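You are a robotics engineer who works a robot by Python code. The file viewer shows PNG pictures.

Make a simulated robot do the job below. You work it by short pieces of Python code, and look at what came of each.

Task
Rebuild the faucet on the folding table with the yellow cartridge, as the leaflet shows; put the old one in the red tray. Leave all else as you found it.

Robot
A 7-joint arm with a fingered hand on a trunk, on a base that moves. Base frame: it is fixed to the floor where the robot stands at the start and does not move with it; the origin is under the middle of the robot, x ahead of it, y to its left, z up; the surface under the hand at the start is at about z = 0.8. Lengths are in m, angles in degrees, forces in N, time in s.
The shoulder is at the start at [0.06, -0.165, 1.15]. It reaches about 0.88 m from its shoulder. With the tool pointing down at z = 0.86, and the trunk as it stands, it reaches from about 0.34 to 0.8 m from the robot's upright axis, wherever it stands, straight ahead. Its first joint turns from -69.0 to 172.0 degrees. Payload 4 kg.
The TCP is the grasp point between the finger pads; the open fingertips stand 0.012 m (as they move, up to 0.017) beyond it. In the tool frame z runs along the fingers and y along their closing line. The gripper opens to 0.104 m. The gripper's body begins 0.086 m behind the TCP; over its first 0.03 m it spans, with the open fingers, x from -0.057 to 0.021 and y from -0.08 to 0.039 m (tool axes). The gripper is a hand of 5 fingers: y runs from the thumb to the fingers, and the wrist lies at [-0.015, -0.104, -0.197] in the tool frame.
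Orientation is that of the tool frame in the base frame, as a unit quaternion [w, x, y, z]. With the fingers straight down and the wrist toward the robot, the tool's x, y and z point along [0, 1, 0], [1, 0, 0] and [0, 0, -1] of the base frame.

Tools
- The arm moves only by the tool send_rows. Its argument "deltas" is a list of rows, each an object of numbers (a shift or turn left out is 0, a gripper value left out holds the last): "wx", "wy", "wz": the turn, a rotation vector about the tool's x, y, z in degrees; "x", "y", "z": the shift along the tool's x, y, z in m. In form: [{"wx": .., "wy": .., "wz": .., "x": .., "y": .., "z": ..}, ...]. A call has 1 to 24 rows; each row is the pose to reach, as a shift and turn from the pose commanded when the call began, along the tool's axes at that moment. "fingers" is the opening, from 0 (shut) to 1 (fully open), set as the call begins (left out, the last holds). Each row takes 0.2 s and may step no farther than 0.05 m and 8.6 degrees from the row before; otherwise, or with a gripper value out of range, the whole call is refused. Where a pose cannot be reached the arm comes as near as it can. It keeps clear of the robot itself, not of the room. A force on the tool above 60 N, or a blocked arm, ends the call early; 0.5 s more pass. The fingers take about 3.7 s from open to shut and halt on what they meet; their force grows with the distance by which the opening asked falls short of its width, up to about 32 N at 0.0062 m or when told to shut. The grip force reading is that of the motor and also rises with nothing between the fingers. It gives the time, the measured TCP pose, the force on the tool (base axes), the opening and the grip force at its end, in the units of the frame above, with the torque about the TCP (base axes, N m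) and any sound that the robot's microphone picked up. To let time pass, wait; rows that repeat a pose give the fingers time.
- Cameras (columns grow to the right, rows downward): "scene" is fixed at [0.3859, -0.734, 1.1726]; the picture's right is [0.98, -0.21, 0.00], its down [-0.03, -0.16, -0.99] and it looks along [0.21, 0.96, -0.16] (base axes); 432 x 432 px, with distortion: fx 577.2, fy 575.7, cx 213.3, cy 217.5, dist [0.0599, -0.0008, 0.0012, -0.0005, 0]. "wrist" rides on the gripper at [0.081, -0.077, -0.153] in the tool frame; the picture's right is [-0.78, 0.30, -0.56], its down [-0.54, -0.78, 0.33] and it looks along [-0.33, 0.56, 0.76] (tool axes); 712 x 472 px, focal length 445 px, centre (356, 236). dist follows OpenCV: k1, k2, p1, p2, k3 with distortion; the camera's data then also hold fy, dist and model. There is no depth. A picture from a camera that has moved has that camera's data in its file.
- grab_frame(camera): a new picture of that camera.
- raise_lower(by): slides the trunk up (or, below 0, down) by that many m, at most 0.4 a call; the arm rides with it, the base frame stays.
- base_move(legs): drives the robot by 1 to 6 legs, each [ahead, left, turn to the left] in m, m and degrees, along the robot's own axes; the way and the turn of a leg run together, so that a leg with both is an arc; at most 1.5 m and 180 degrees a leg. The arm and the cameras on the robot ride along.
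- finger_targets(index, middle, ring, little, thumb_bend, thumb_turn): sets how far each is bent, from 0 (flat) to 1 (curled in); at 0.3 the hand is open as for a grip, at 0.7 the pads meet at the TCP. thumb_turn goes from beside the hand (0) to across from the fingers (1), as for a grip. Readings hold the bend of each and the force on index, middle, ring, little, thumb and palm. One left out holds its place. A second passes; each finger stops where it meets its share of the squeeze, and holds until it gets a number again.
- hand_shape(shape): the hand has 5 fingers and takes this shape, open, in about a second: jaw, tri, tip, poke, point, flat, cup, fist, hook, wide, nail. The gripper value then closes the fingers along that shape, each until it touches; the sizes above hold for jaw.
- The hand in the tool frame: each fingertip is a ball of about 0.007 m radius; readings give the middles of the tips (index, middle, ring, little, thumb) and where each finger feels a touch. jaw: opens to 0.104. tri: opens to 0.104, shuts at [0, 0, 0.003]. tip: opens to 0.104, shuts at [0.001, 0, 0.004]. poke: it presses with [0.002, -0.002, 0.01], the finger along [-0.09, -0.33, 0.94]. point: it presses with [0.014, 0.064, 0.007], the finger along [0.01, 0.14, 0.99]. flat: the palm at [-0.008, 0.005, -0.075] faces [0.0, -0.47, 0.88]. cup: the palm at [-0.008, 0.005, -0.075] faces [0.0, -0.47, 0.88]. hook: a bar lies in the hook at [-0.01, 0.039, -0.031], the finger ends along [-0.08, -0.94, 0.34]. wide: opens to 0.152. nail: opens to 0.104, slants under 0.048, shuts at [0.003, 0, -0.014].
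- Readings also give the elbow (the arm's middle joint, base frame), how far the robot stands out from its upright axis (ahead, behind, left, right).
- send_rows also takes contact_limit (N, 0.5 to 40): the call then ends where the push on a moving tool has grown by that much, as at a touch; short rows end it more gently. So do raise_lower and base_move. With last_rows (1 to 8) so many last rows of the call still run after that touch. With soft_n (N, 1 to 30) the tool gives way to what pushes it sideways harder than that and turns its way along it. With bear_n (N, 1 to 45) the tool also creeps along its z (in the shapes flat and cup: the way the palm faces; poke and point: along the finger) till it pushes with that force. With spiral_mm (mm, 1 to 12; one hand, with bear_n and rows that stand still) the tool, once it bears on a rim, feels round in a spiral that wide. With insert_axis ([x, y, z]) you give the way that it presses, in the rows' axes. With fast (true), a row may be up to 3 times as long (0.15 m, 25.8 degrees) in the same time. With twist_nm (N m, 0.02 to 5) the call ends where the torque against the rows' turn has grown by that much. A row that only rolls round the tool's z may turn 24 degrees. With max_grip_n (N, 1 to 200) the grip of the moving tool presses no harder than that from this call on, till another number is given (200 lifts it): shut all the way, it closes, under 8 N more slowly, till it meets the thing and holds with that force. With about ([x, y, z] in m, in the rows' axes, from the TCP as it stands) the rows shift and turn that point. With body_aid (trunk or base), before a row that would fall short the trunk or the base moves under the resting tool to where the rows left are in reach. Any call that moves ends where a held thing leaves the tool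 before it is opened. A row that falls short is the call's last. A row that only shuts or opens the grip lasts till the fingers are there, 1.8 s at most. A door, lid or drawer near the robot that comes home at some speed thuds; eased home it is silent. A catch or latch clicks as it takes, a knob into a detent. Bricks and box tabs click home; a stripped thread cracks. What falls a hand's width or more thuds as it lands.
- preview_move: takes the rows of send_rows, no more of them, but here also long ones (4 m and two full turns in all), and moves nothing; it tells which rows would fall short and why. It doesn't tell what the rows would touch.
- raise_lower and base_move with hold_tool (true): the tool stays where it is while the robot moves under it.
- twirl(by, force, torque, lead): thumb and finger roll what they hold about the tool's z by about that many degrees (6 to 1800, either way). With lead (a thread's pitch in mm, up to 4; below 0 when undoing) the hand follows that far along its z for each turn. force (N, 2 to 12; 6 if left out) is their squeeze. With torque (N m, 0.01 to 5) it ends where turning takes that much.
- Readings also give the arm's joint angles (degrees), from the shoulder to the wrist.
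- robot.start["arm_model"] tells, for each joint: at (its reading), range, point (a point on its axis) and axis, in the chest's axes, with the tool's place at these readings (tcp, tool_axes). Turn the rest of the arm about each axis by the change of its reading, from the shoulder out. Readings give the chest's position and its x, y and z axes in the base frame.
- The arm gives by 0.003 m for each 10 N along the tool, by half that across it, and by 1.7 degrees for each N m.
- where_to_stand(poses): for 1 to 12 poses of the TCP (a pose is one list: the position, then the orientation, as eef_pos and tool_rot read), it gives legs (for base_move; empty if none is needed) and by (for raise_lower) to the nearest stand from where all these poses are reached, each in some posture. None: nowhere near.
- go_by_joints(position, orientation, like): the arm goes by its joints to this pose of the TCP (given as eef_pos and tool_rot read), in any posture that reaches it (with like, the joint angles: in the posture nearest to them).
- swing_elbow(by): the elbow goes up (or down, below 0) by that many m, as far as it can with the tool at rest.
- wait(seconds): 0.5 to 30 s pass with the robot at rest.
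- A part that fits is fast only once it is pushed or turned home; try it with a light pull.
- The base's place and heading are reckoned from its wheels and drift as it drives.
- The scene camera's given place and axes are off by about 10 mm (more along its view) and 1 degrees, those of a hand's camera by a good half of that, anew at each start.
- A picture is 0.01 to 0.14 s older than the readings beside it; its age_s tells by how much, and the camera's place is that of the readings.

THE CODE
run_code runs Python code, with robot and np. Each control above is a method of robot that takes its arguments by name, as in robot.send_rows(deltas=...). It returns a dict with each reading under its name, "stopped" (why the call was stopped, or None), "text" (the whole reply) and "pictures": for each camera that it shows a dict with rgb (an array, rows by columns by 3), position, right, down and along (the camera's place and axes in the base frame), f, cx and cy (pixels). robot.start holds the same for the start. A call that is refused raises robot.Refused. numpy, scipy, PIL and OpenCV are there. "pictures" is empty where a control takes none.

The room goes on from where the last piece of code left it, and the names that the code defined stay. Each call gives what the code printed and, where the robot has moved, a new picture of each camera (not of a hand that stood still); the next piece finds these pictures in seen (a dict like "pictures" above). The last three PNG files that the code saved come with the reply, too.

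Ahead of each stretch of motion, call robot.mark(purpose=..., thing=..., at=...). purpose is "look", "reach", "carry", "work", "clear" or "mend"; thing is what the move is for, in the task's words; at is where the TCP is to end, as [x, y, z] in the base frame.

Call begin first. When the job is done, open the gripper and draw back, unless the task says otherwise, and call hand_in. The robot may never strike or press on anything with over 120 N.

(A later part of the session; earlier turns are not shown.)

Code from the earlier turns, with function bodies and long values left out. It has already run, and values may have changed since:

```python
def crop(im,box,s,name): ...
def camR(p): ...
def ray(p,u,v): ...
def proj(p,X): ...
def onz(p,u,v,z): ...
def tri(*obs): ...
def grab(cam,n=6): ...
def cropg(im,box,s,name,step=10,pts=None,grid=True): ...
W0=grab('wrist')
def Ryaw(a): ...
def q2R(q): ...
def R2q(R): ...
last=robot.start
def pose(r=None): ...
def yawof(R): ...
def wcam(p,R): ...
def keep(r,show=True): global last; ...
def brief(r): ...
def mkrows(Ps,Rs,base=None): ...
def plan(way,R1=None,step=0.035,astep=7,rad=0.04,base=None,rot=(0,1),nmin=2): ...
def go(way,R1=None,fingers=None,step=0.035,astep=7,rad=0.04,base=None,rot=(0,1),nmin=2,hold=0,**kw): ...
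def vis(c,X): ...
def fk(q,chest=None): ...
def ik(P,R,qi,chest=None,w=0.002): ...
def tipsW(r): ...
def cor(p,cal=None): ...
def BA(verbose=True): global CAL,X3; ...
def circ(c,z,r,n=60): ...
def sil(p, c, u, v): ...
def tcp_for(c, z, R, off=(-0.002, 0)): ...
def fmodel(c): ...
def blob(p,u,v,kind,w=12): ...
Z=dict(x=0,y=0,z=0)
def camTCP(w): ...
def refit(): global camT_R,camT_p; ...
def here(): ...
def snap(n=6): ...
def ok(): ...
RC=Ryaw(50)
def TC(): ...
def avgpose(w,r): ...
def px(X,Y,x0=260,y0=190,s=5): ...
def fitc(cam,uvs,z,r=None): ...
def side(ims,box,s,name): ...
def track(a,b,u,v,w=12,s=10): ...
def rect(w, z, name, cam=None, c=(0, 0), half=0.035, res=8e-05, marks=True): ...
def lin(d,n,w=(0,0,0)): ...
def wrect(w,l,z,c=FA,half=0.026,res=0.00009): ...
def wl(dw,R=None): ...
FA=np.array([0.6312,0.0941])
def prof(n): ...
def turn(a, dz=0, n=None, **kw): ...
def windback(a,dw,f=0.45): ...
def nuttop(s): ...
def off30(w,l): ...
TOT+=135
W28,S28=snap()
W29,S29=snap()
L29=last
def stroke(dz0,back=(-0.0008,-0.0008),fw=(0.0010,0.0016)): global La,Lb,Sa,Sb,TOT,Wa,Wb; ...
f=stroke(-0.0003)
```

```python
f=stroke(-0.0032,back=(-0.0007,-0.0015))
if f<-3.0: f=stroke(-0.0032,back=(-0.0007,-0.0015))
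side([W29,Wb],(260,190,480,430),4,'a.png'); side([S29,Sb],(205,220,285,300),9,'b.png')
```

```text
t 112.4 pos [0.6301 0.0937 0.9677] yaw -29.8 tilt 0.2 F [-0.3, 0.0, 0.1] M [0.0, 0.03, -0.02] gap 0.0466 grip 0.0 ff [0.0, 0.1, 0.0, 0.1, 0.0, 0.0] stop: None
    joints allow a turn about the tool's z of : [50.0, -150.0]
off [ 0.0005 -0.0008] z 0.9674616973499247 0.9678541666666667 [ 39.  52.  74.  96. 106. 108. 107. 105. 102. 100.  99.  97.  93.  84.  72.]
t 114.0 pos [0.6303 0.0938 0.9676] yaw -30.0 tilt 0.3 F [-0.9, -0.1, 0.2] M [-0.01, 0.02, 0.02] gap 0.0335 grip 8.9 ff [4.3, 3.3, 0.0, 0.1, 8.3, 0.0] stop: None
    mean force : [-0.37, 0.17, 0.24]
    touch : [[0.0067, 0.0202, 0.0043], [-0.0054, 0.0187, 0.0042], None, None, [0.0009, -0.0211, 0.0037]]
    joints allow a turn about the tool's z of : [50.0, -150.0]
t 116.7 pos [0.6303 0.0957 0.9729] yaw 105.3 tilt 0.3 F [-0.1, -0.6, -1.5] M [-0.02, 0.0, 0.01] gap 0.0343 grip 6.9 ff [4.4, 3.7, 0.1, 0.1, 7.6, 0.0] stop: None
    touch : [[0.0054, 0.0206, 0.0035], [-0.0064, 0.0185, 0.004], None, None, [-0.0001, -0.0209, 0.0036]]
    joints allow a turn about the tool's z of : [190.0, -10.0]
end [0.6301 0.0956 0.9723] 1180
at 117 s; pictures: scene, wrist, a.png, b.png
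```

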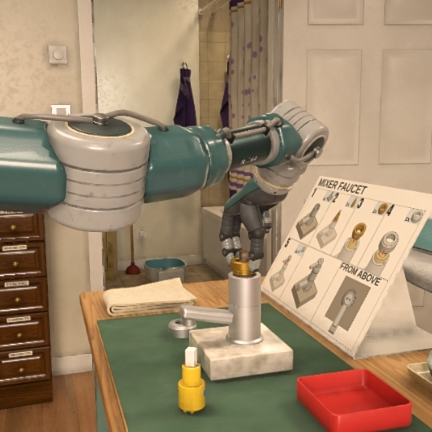

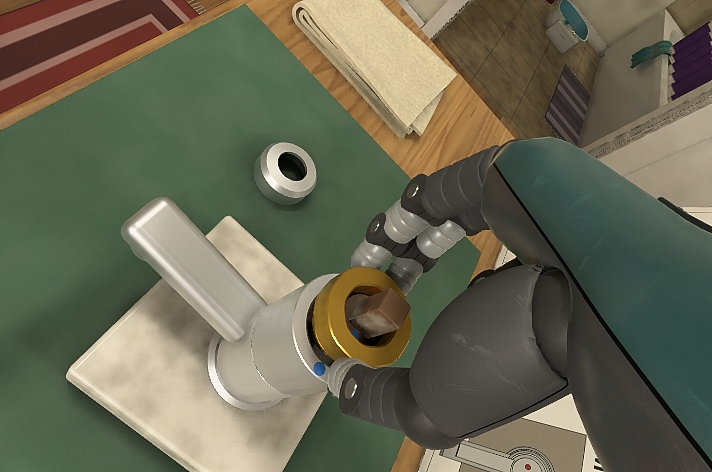

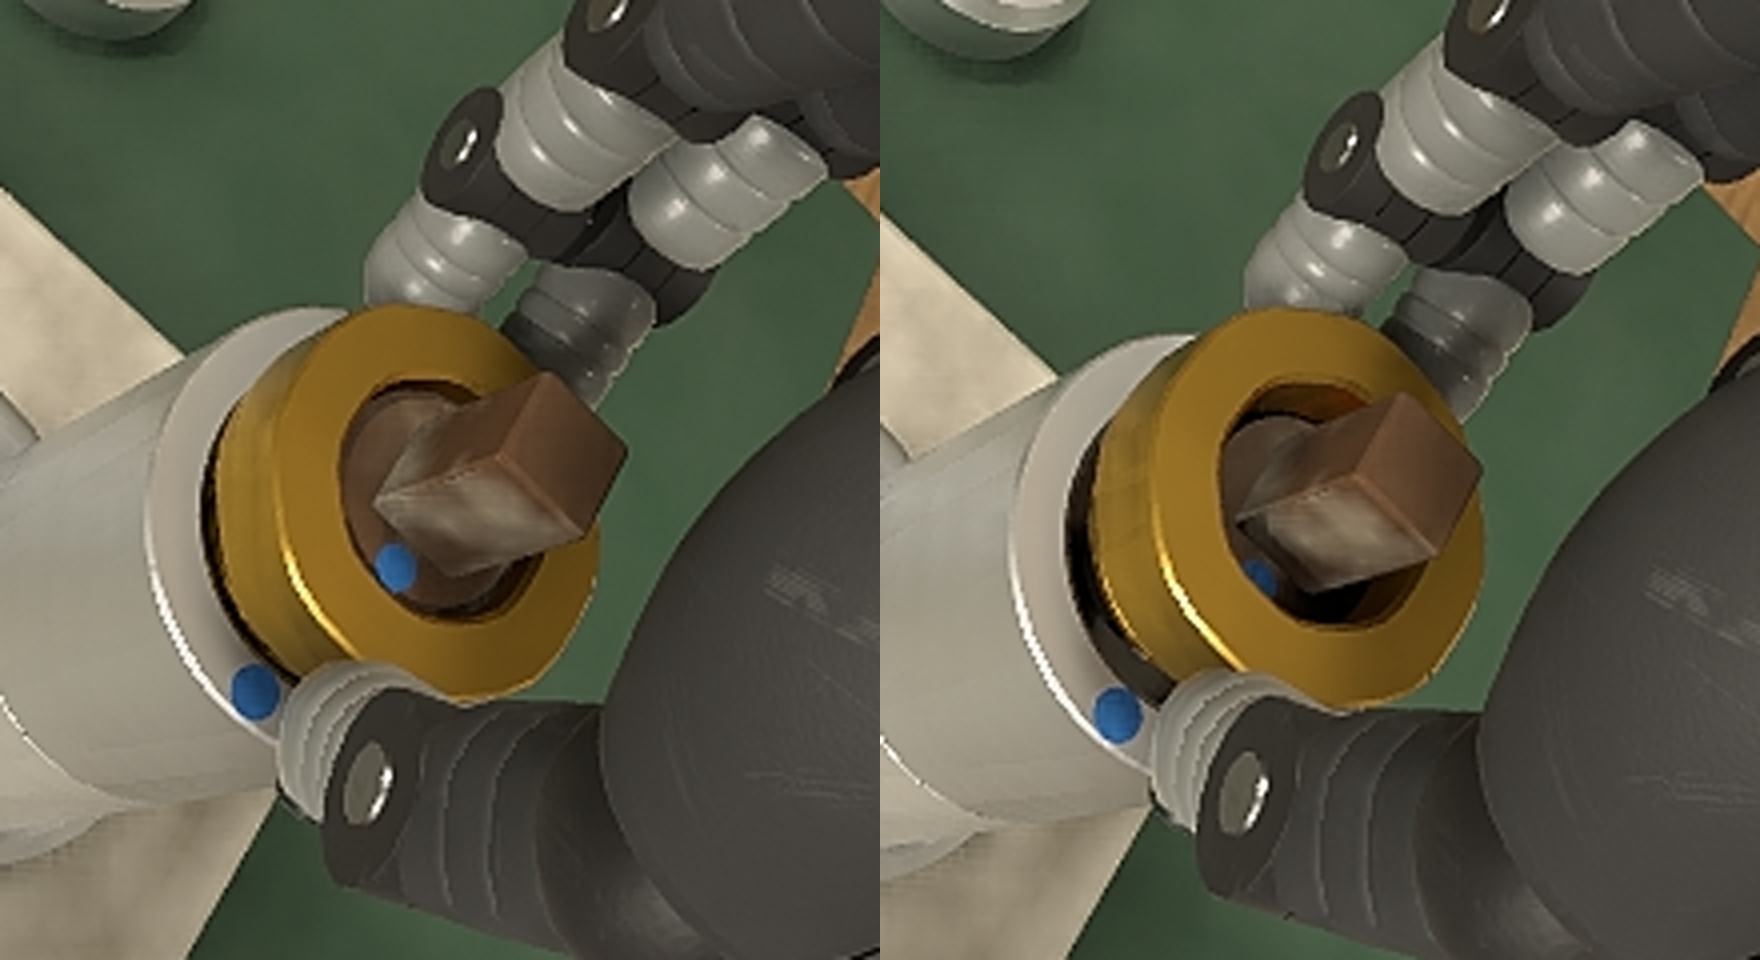

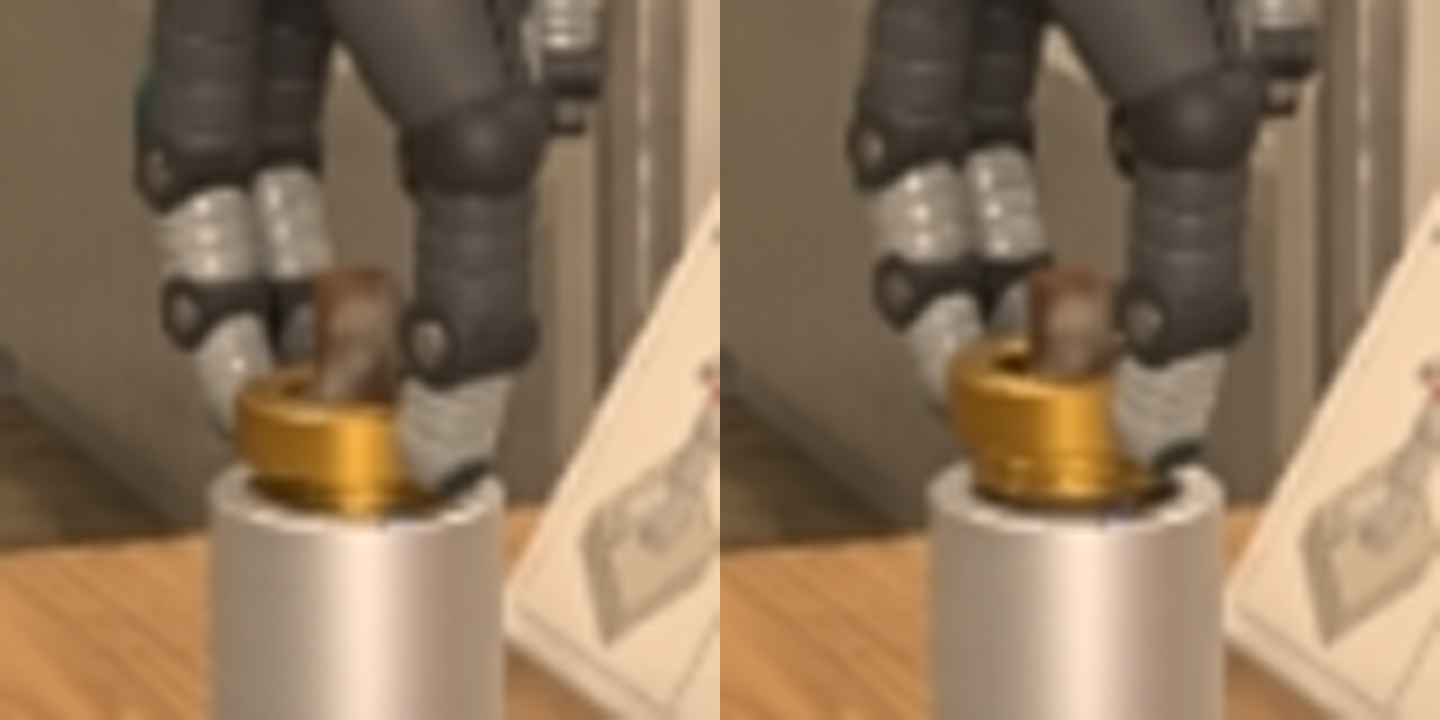

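```python
NP=np.array([0.592,-0.09])
robot.mark(purpose='carry',thing='brass nut',at=[NP[0],NP[1],0.833])
WN,LN=Wb,Lb
keep(robot.send_rows(deltas=[wl([0.0004,-0.001,z]) for z in (0.002,0.006,0.012,0.019,0.027,0.036,0.044,0.048)],max_grip_n=6)); ok()
W30,S30=snap(); L30=last
print(avgpose(W30,L30)[0])
print({k:track(WN,W30,*uv) for k,uv in {'thumb':(351,388),'index':(376,228),'nut':(395,352)}.items()})
side([WN,W30],(260,190,480,430),4,'a.png'); cropg(S30['rgb'],(205,200,285,300),10,'b.png')
```

```text
t 119.2 pos [0.6297 0.0953 1.0196] yaw 104.9 tilt 0.4 F [-0.1, -0.6, -0.8] M [-0.01, 0.02, 0.01] gap 0.0342 grip 6.4 ff [3.7, 2.8, 0.0, 0.0, 5.6, 0.0] stop: None
    touch : [[0.0058, 0.0195, 0.0039], [-0.0061, 0.0185, 0.0041], None, None, [0.0, -0.0215, 0.0024]]
    joints allow a turn about the tool's z of : [190.0, -10.0]
[0.6299 0.0955 1.0199]
{'thumb': (-0.89, -0.01, 0.89), 'index': (1.17, 0.17, 0.93), 'nut': (-1.06, 0.85, 0.77)}
at 119 s; pictures: scene, wrist, a.png, b.png
```

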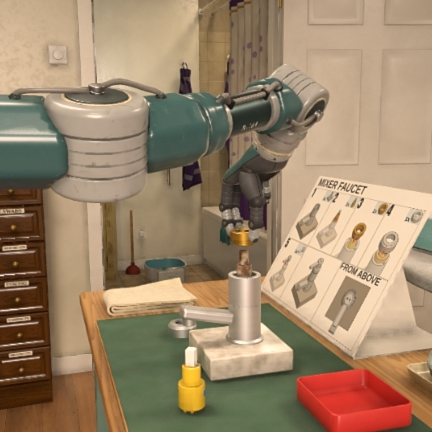

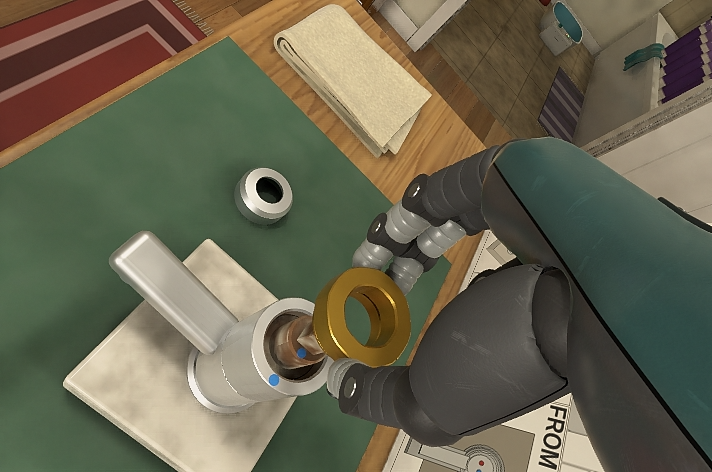

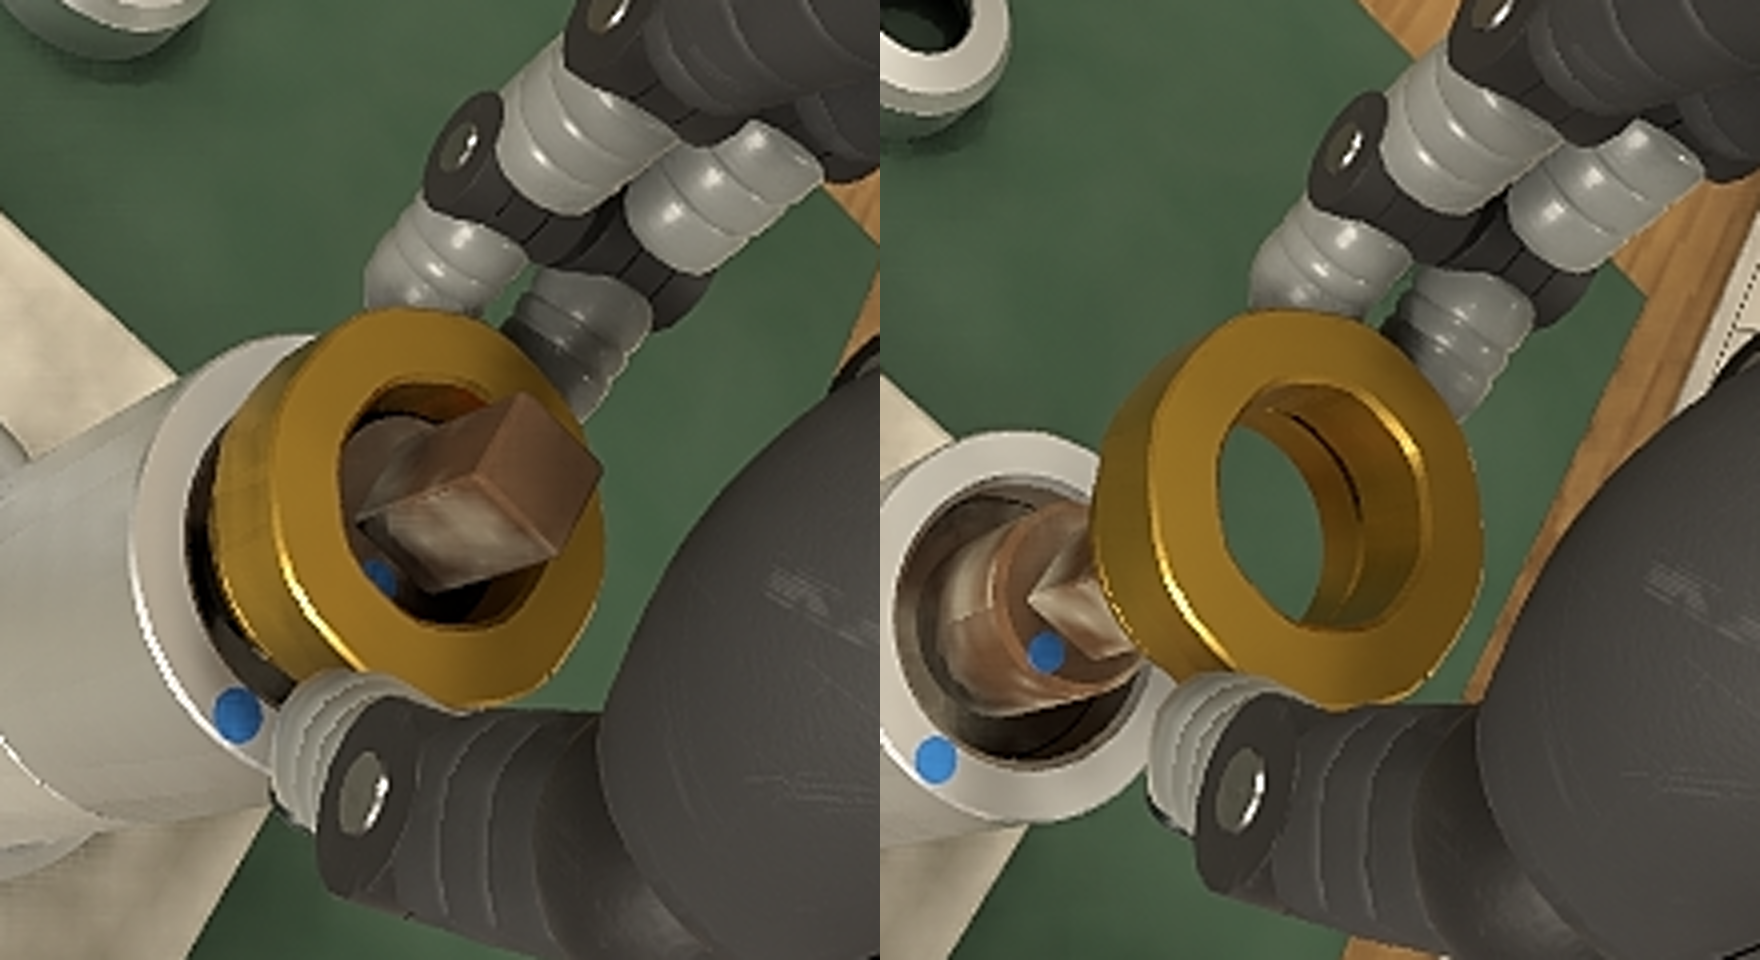

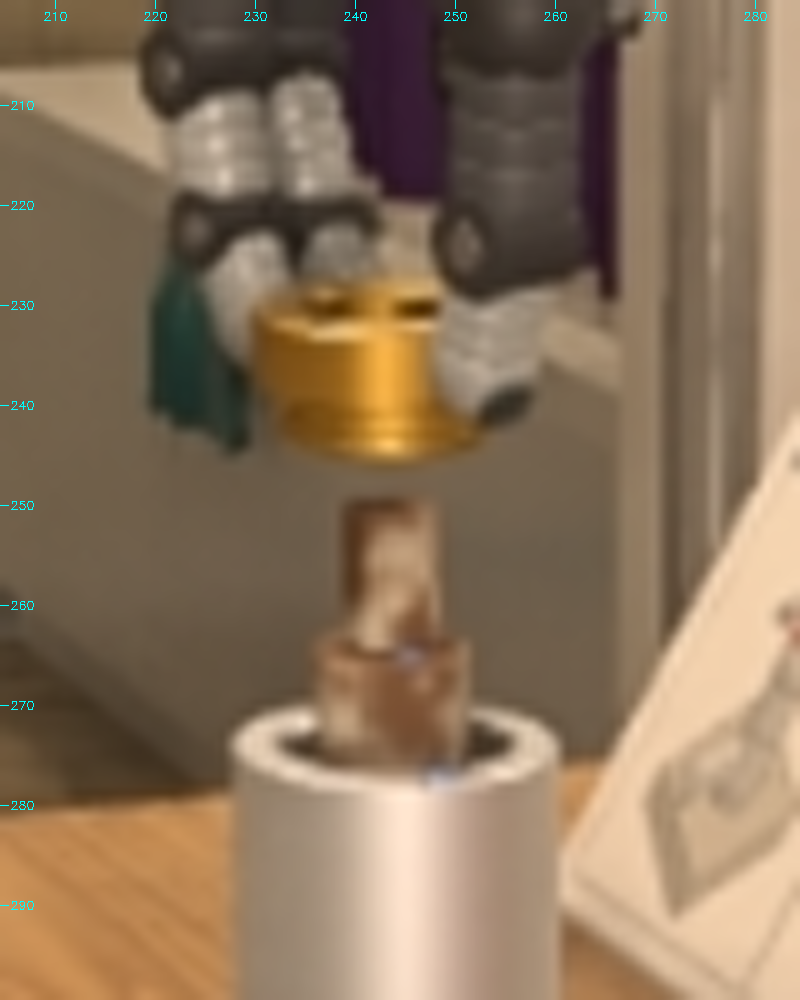

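```python
RN=Ryaw(85); b=avgpose(W30,L30)
way=[[NP[0],NP[1],1.025],[NP[0],NP[1],0.841]]
Ps,Rs=plan(way,RN,rad=0.09,base=b,step=0.028); pv=robot.preview_move(deltas=mkrows(Ps,Rs,b))['text']; assert pv.startswith('every'),pv
go(way,RN,rad=0.09,base=b,step=0.028); ok()
assert last['finger_gap']>0.031 and last['finger forces'][4]>2
keep(robot.send_rows(deltas=[dict(z=0.002*(i+1)) for i in range(9)],contact_limit=2.5))
W31,S31=snap(); L31=last
PNUT,_=avgpose(W31,L31); print(PNUT)
side([W30,W31],(260,190,480,430),4,'a.png'); cropg(S31['rgb'],(170,332,310,432),8,'b.png')
```

```text
t 123.4 pos [ 0.5943 -0.0909  0.8428] yaw 84.7 tilt 0.4 F [-0.1, -0.3, -1.5] M [-0.04, 0.03, 0.0] gap 0.034 grip 5.9 ff [3.8, 3.2, 0.0, 0.0, 5.5, 0.0] stop: None
    touch : [[0.0062, 0.0201, 0.0039], [-0.0052, 0.0191, 0.004], None, None, [-0.0001, -0.021, 0.0027]]
    joints allow a turn about the tool's z of : [220.0, -110.0]
t 125.6 pos [ 0.5922 -0.0926  0.8303] yaw 84.7 tilt 0.4 F [0.5, 0.7, 0.5] M [-0.01, 0.04, -0.03] gap 0.0338 grip 5.8 ff [3.9, 3.6, 0.0, 0.1, 5.5, 0.0] stop: stopped in row 8: the force on the tool changed by as much as was asked; the commanded pose now lies on the row's line, as far along as the tool got
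    touch : [[0.0072, 0.0207, 0.0043], [-0.0051, 0.0185, 0.0042], None, None, [-0.0002, -0.02, 0.0028]]
    joints allow a turn about the tool's z of : [220.0, -110.0]
    stopped in row 8 : the force on the tool changed by as much as was asked; the commanded pose now lies on the row's line, as far along as the tool got
[ 0.5924 -0.0921  0.8301]
at 126 s; pictures: scene, wrist, a.png, b.png
```

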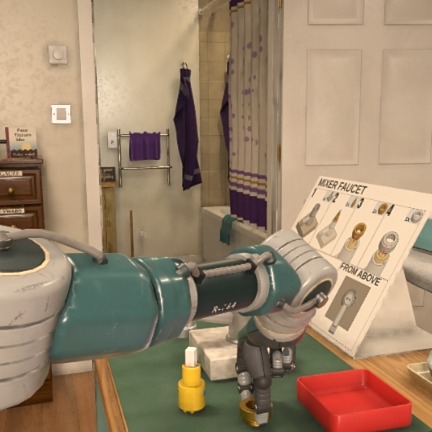

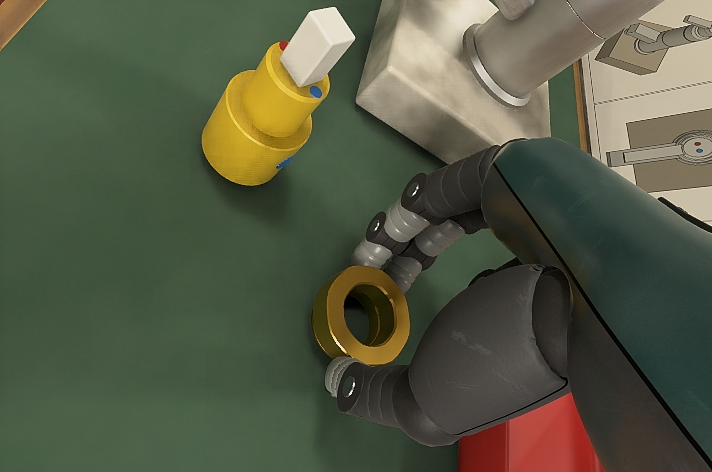

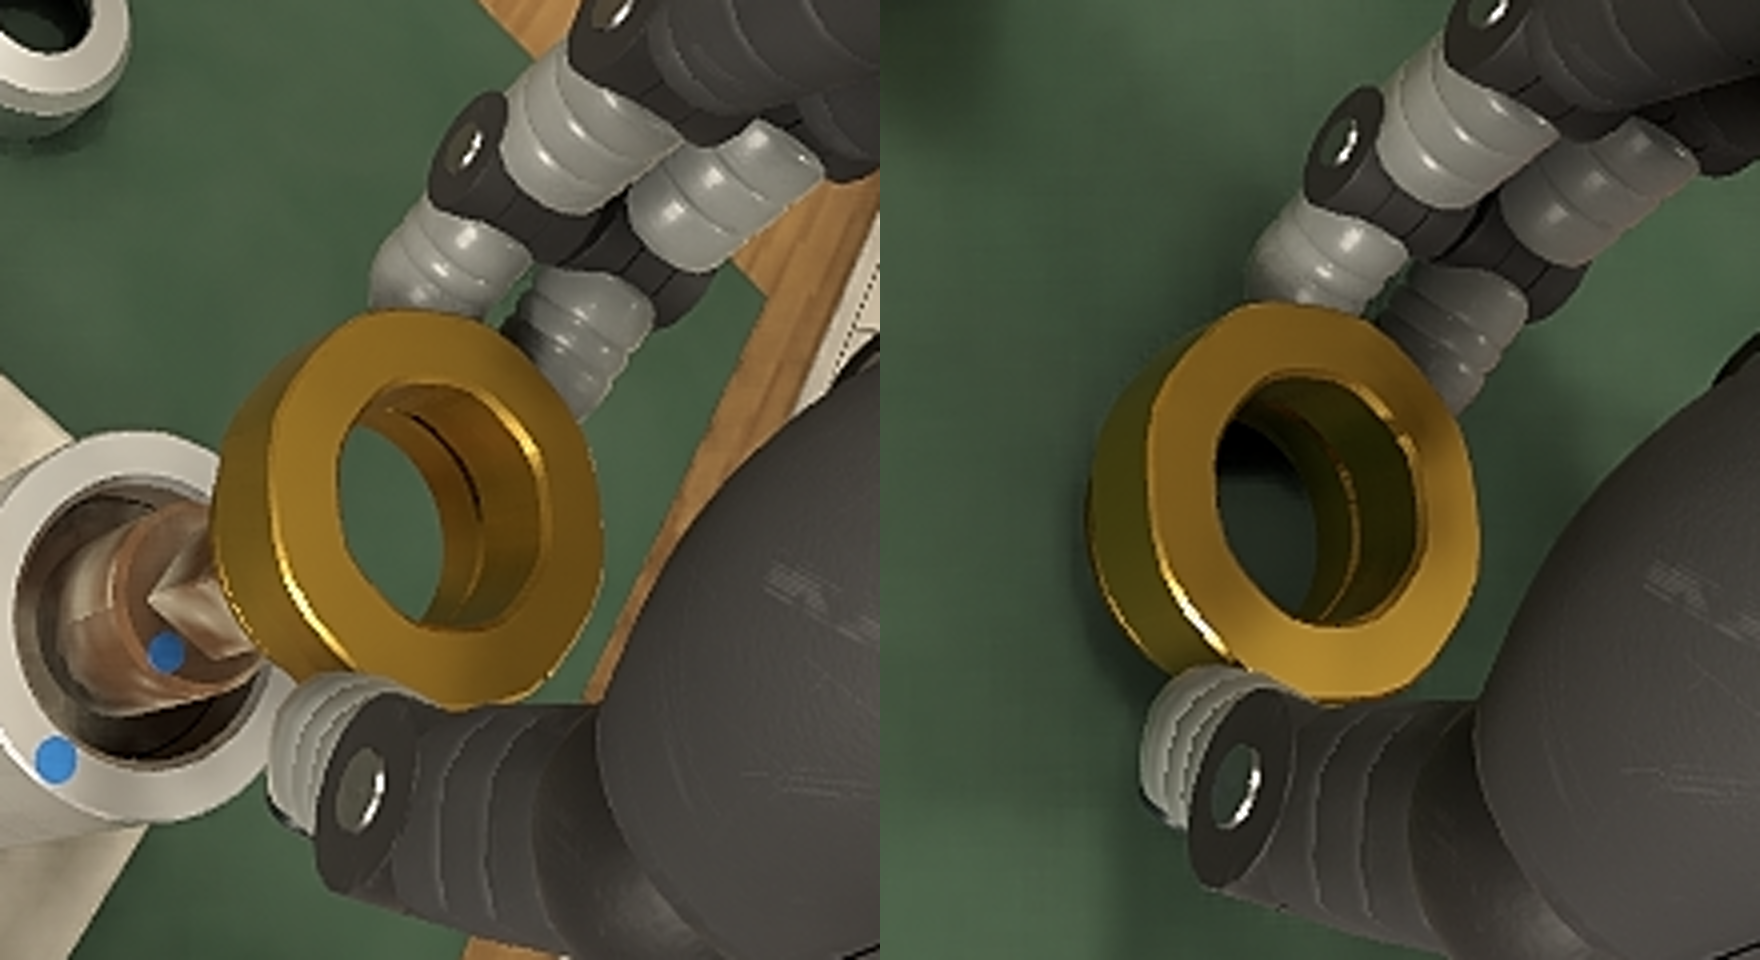

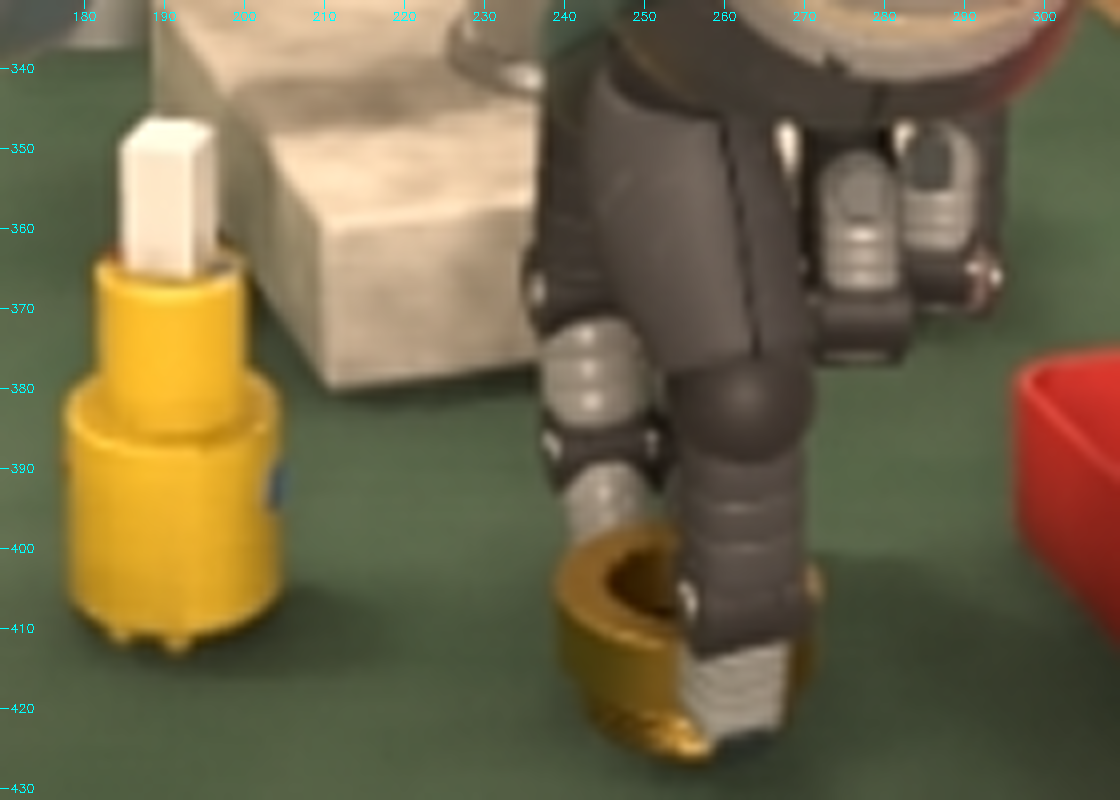

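```python
robot.mark(purpose='clear',thing='brass nut',at=(PNUT+[0,0,0.05]).tolist())
keep(robot.send_rows(deltas=[Z],fingers=0.46))
W32,S32=snap(); L32=last
Pg=tcp_for(FA,0.970,RC,(0,0))
b=avgpose(W32,L32); p=b[0]
way=[[p[0],p[1],1.02],[Pg[0],Pg[1],1.04],Pg]
robot.mark(purpose='reach',thing='old cartridge',at=[FA[0],FA[1],0.9635])
go(way,RC,rad=[0.1,0.035],base=b,step=0.035,rot=(0.15,0.85)); ok()
W33,S33=snap(); L33=last
p,R=avgpose(W33,L33); print(p,R.T@(np.r_[FA,p[2]]-p))
_=rect(W33,p[2]-0.966,'a.png')
cropg(S33['rgb'],(195,215,295,305),8,'b.png',10)
```

```text
t 127.1 pos [ 0.5921 -0.0931  0.8301] yaw 84.7 tilt 0.4 F [-0.3, -0.6, -0.5] M [-0.02, 0.0, -0.01] gap 0.0474 grip 0.1 ff [0.0, 0.1, 0.0, 0.1, 0.1, 0.0] stop: None
    mean force : [-0.04, 0.43, 0.18]
    joints allow a turn about the tool's z of : [220.0, -110.0]
t 130.6 pos [0.6312 0.0974 0.9698] yaw 50.4 tilt 0.4 F [0.0, -0.1, 0.4] M [-0.02, -0.03, 0.0] gap 0.0473 grip 0.0 ff [0.1, 0.1, 0.0, 0.2, 0.0, 0.0] stop: None
    joints allow a turn about the tool's z of : [130.0, -70.0]
[0.6313 0.0965 0.9696] [-0.0015 -0.002  -0.    ]
at 131 s; pictures: scene, wrist, a.png, b.png
```

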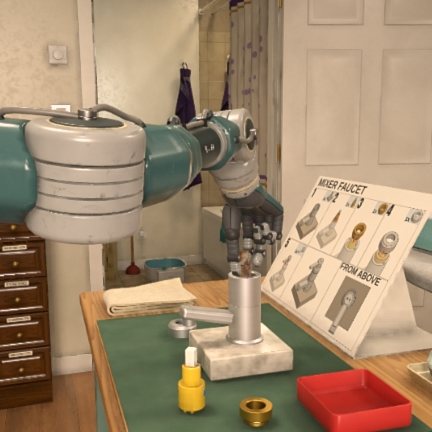

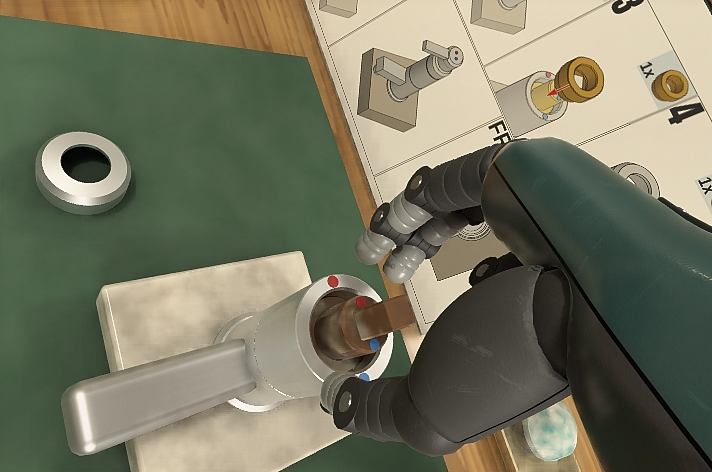

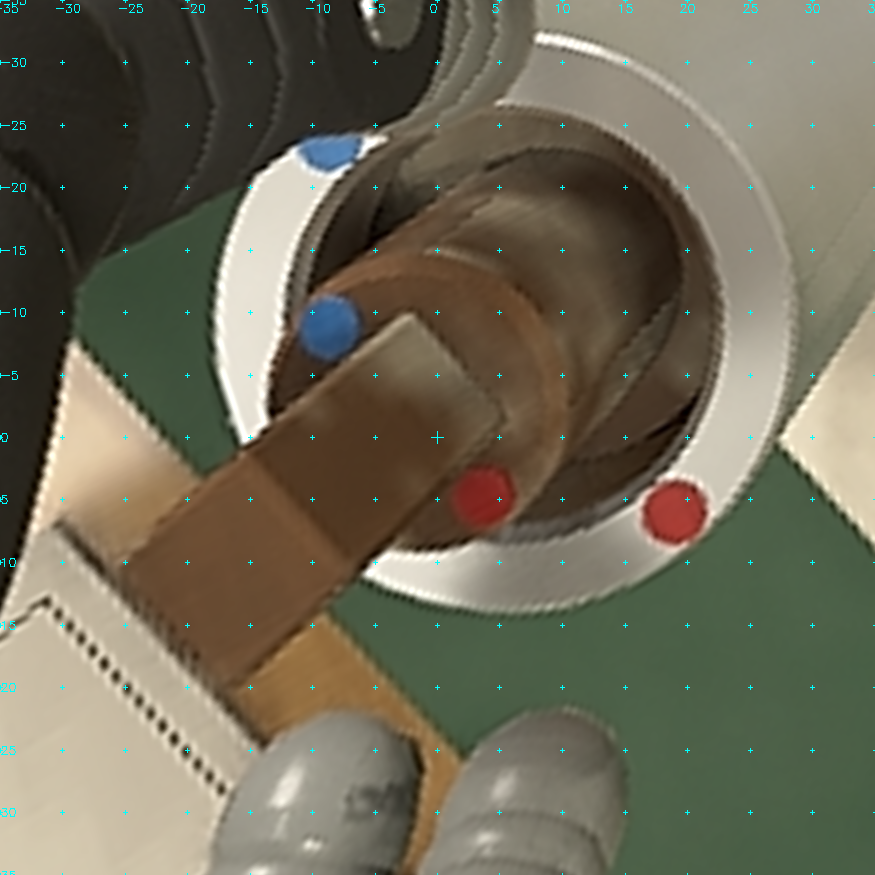

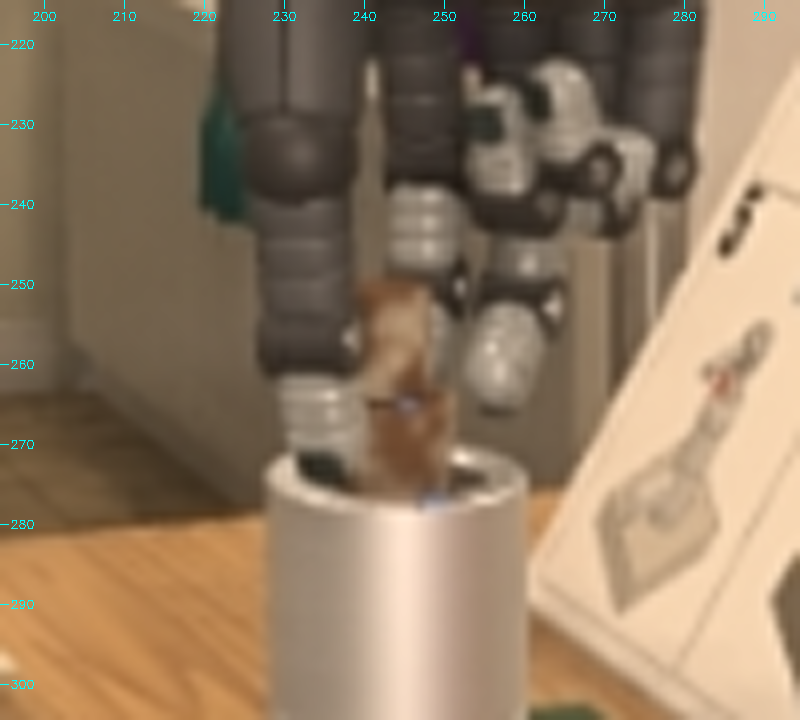

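```python
rows=lin((-0.0016,-0.003,0.0048),3); rows+= [rows[-1]]*5
keep(robot.send_rows(deltas=rows,fingers=0.12,max_grip_n=10)); print(last['fingertips'])
W34,S34=snap(); L34=last
p,R=avgpose(W34,L34); print(p)
_=rect(W34,p[2]-0.966,'a.png')
cropg(S34['rgb'],(195,215,295,305),8,'b.png',10)
```

```text
t 132.7 pos [0.6313 0.0923 0.9658] yaw 50.2 tilt 0.3 F [0.9, 1.4, 0.0] M [0.02, -0.04, 0.04] gap 0.017 grip 10.0 ff [6.2, 3.2, 0.0, 0.1, 8.5, 0.0] stop: None
    mean force : [0.79, 1.57, 1.3]
    touch : [[0.0075, 0.0116, 0.0037], [-0.0062, 0.0087, 0.0044], None, None, [0.001, -0.0113, 0.0022]]
    joints allow a turn about the tool's z of : [130.0, -70.0]
[[0.0106, 0.0152, 0.0034], [-0.0086, 0.0128, 0.0037], [-0.024, -0.0061, -0.0639], [-0.0361, -0.0071, -0.0706], [0.0, -0.0174, 0.0019]]
[0.6314 0.0927 0.9663]
at 133 s; pictures: scene, wrist, a.png, b.png
```

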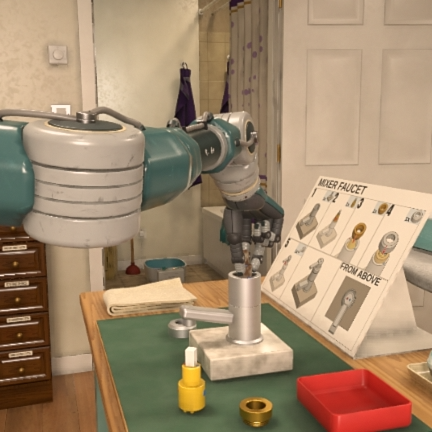

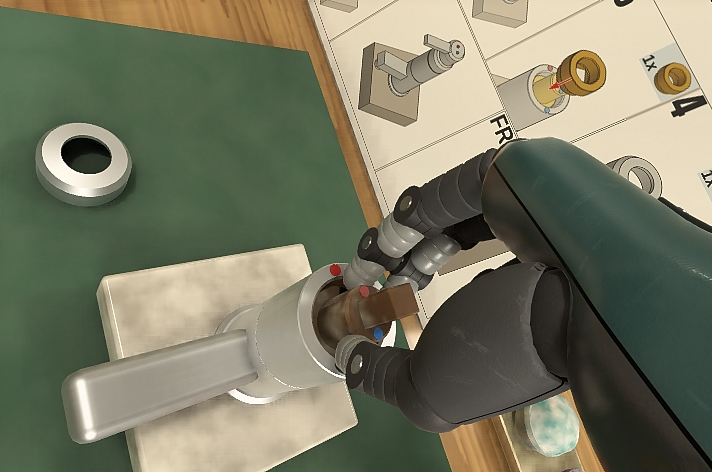

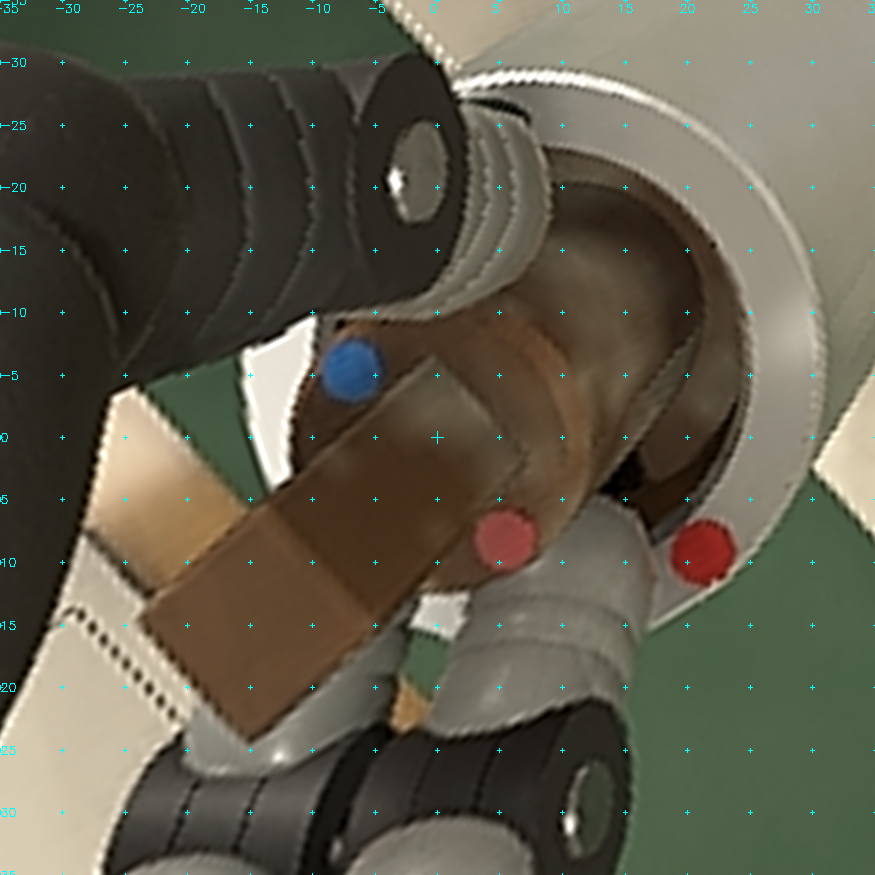

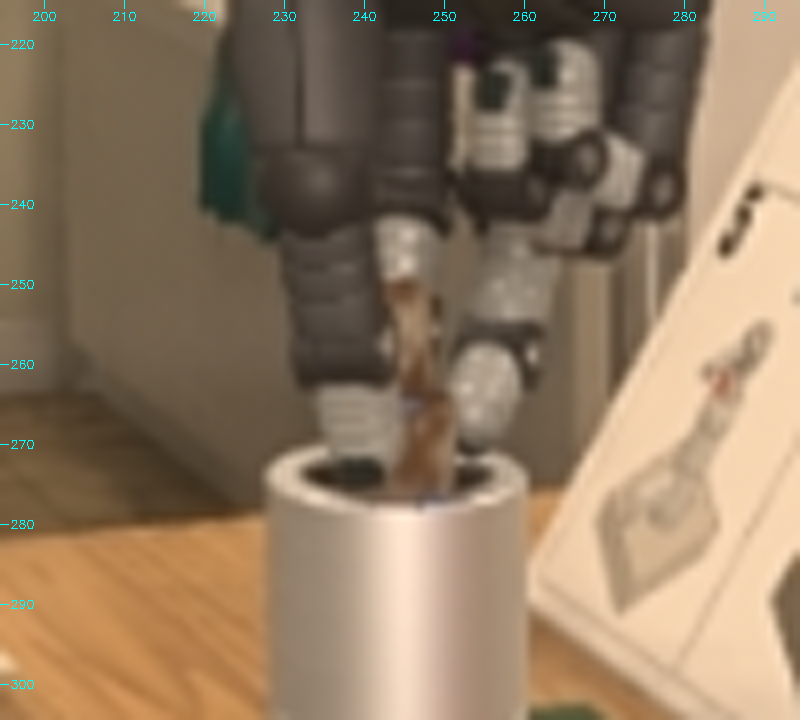

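```python
robot.mark(purpose='work',thing='old cartridge',at=[FA[0],FA[1],0.981])
keep(robot.send_rows(deltas=[wl([0.0003,0.0006,z]) for z in (0,0.001,0.0025,0.004,0.006,0.009,0.012,0.015)],fingers=0.10,contact_limit=11,max_grip_n=13)); print(last['fingertips'])
W35,S35=snap(); L35=last
print(avgpose(W35,L35)[0])
side([W34,W35],(260,190,480,430),4,'a.png'); side([S34,S35],(205,220,285,300),9,'b.png')
```

```text
t 134.8 pos [0.6308 0.0928 0.9789] yaw 50.2 tilt 0.3 F [-0.2, 0.8, -0.8] M [0.01, -0.02, -0.01] gap 0.0167 grip 9.6 ff [6.7, 3.8, 0.0, 0.0, 8.2, 0.0] stop: None
    touch : [[0.0059, 0.0107, 0.0046], [-0.006, 0.0083, 0.0035], None, None, [0.0005, -0.0128, 0.0032]]
    joints allow a turn about the tool's z of : [130.0, -70.0]
[[0.0096, 0.0151, 0.0038], [-0.009, 0.0129, 0.0031], [-0.0253, -0.0037, -0.0662], [-0.0377, -0.0058, -0.0706], [-0.0001, -0.0163, 0.003]]
[0.6302 0.093  0.9794]
at 135 s; pictures: scene, wrist, a.png, b.png
```

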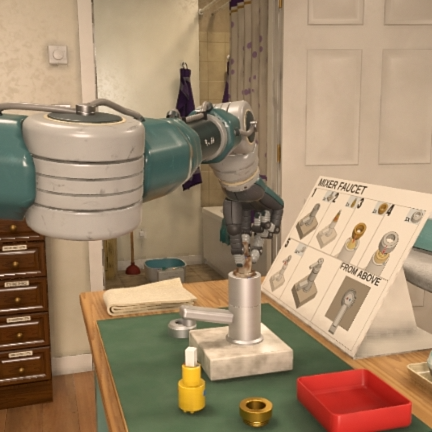

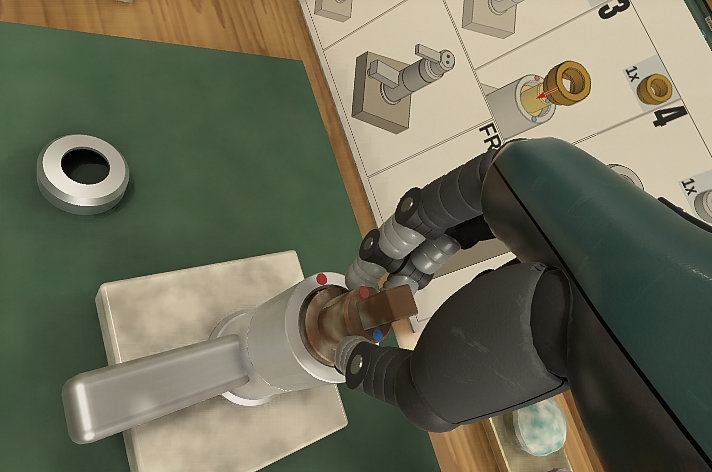

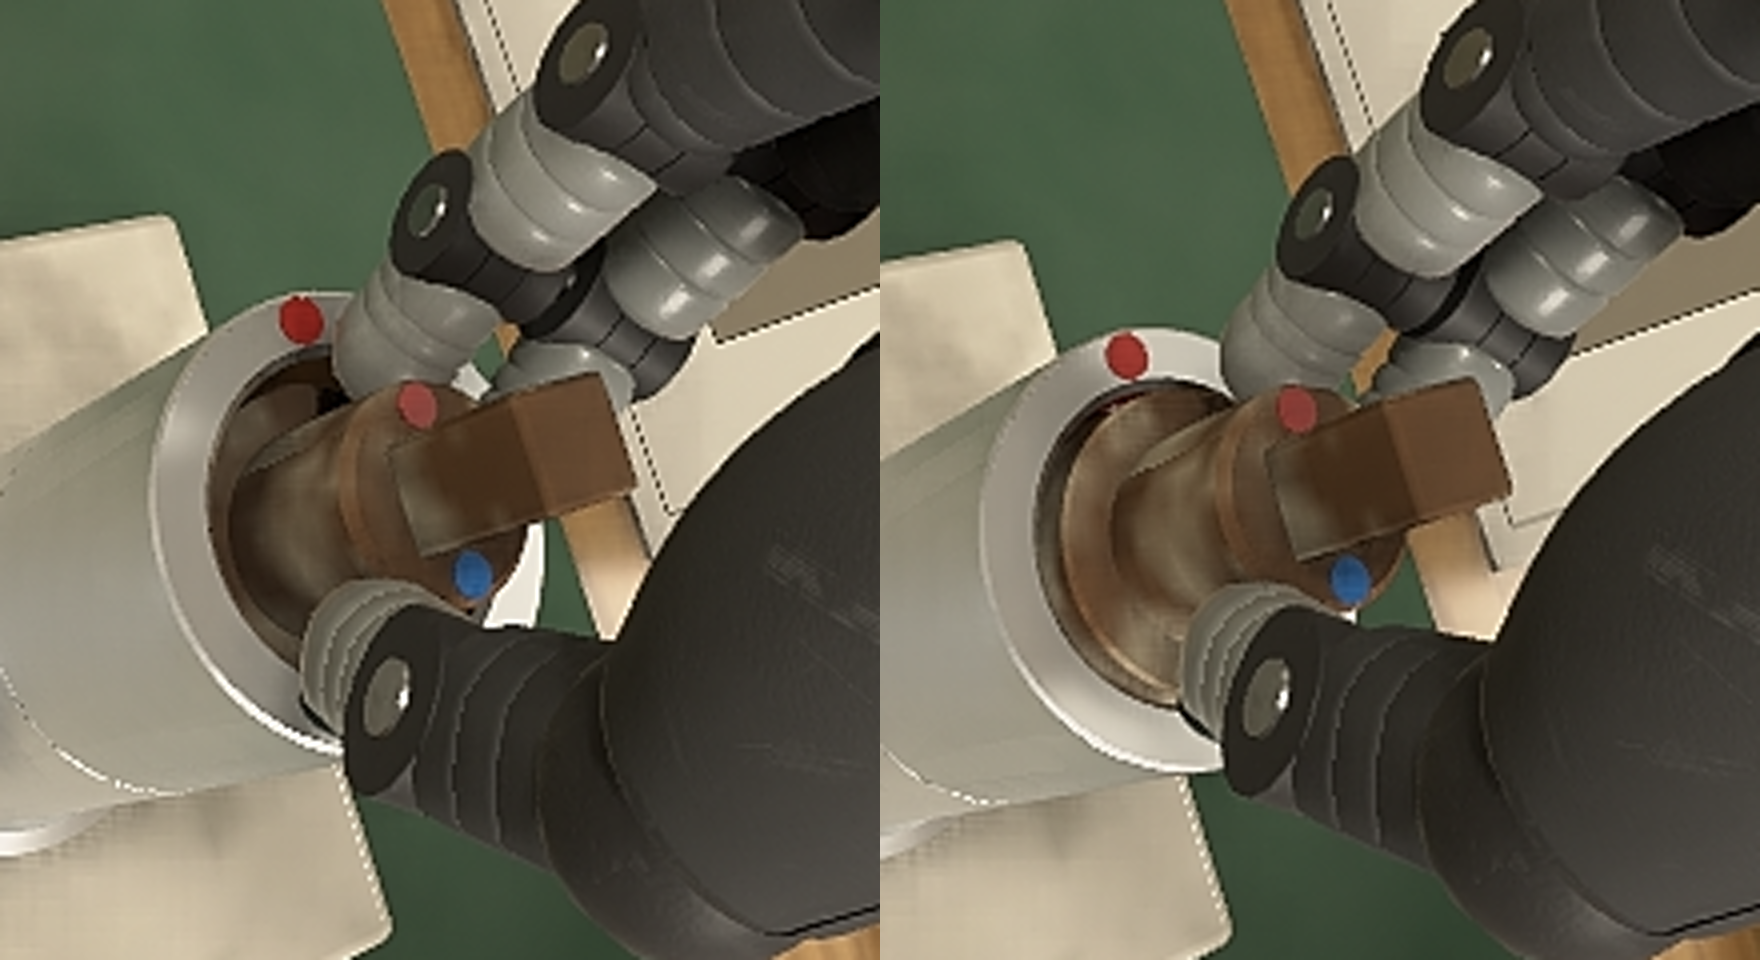

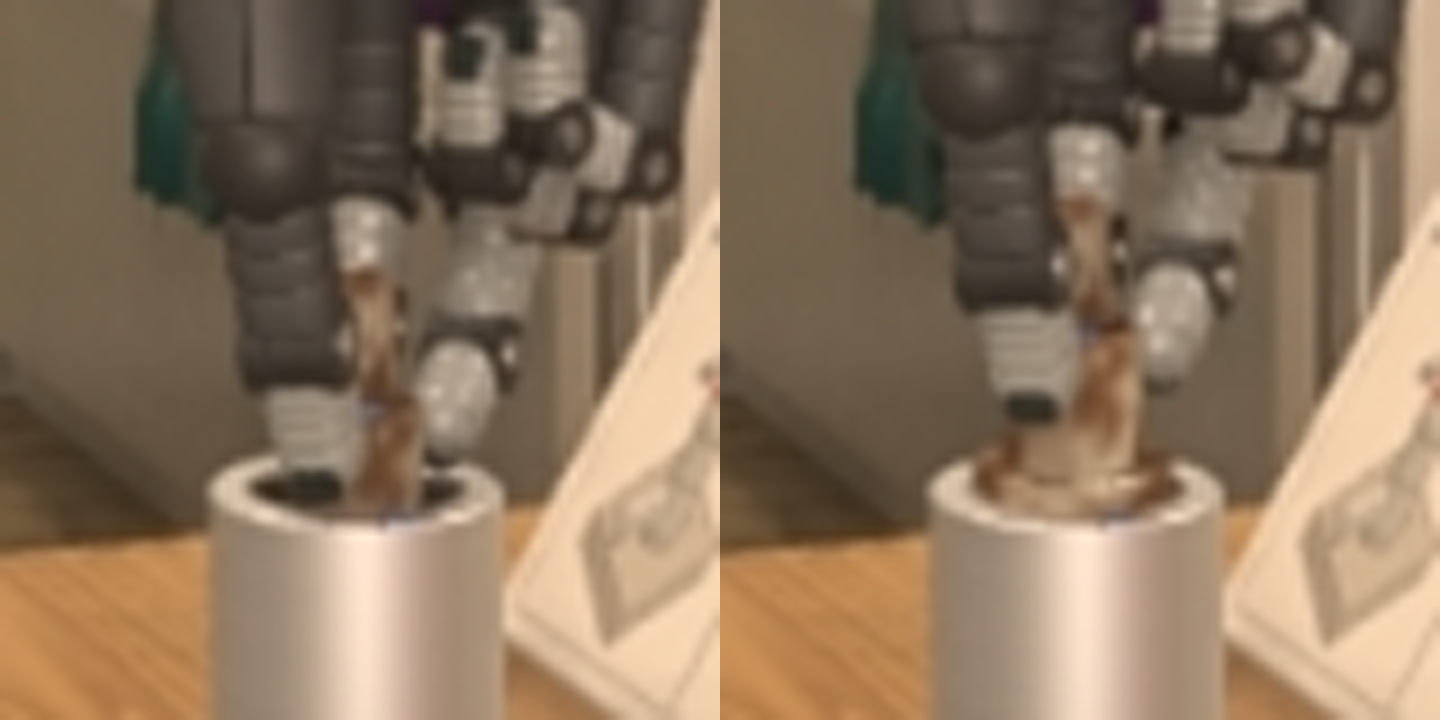

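```python
c=cor(W0); TR=np.mean([onz(c,*uv,0.8415) for uv in [(118.5,96),(169,39.5),(250,97),(212,155)]],0); print(TR)
robot.mark(purpose='carry',thing='old cartridge',at=[TR[0],TR[1],0.876])
keep(robot.send_rows(deltas=[wl([0.0005*u,0.0006*u,0.05*u]) for u in prof(8)],max_grip_n=7)); ok()
W36,S36=snap(); L36=last
print(avgpose(W36,L36)[0])
side([W35,W36],(260,190,480,430),4,'a.png'); cropg(S36['rgb'],(205,190,285,300),9,'b.png')
```

```text
[ 0.7162 -0.1034  0.8415]
t 136.9 pos [0.6306 0.0954 1.0305] yaw 50.4 tilt 0.3 F [-1.0, 0.3, 0.0] M [0.0, -0.01, 0.0] gap 0.0164 grip 7.4 ff [4.6, 2.1, 0.0, 0.0, 6.0, 0.0] stop: None
    touch : [[0.0076, 0.0103, 0.0037], [-0.0057, 0.0085, 0.0035], None, None, [0.001, -0.0116, 0.0031]]
    joints allow a turn about the tool's z of : [130.0, -60.0]
[0.6306 0.0951 1.0297]
at 137 s; pictures: scene, wrist, a.png, b.png
```

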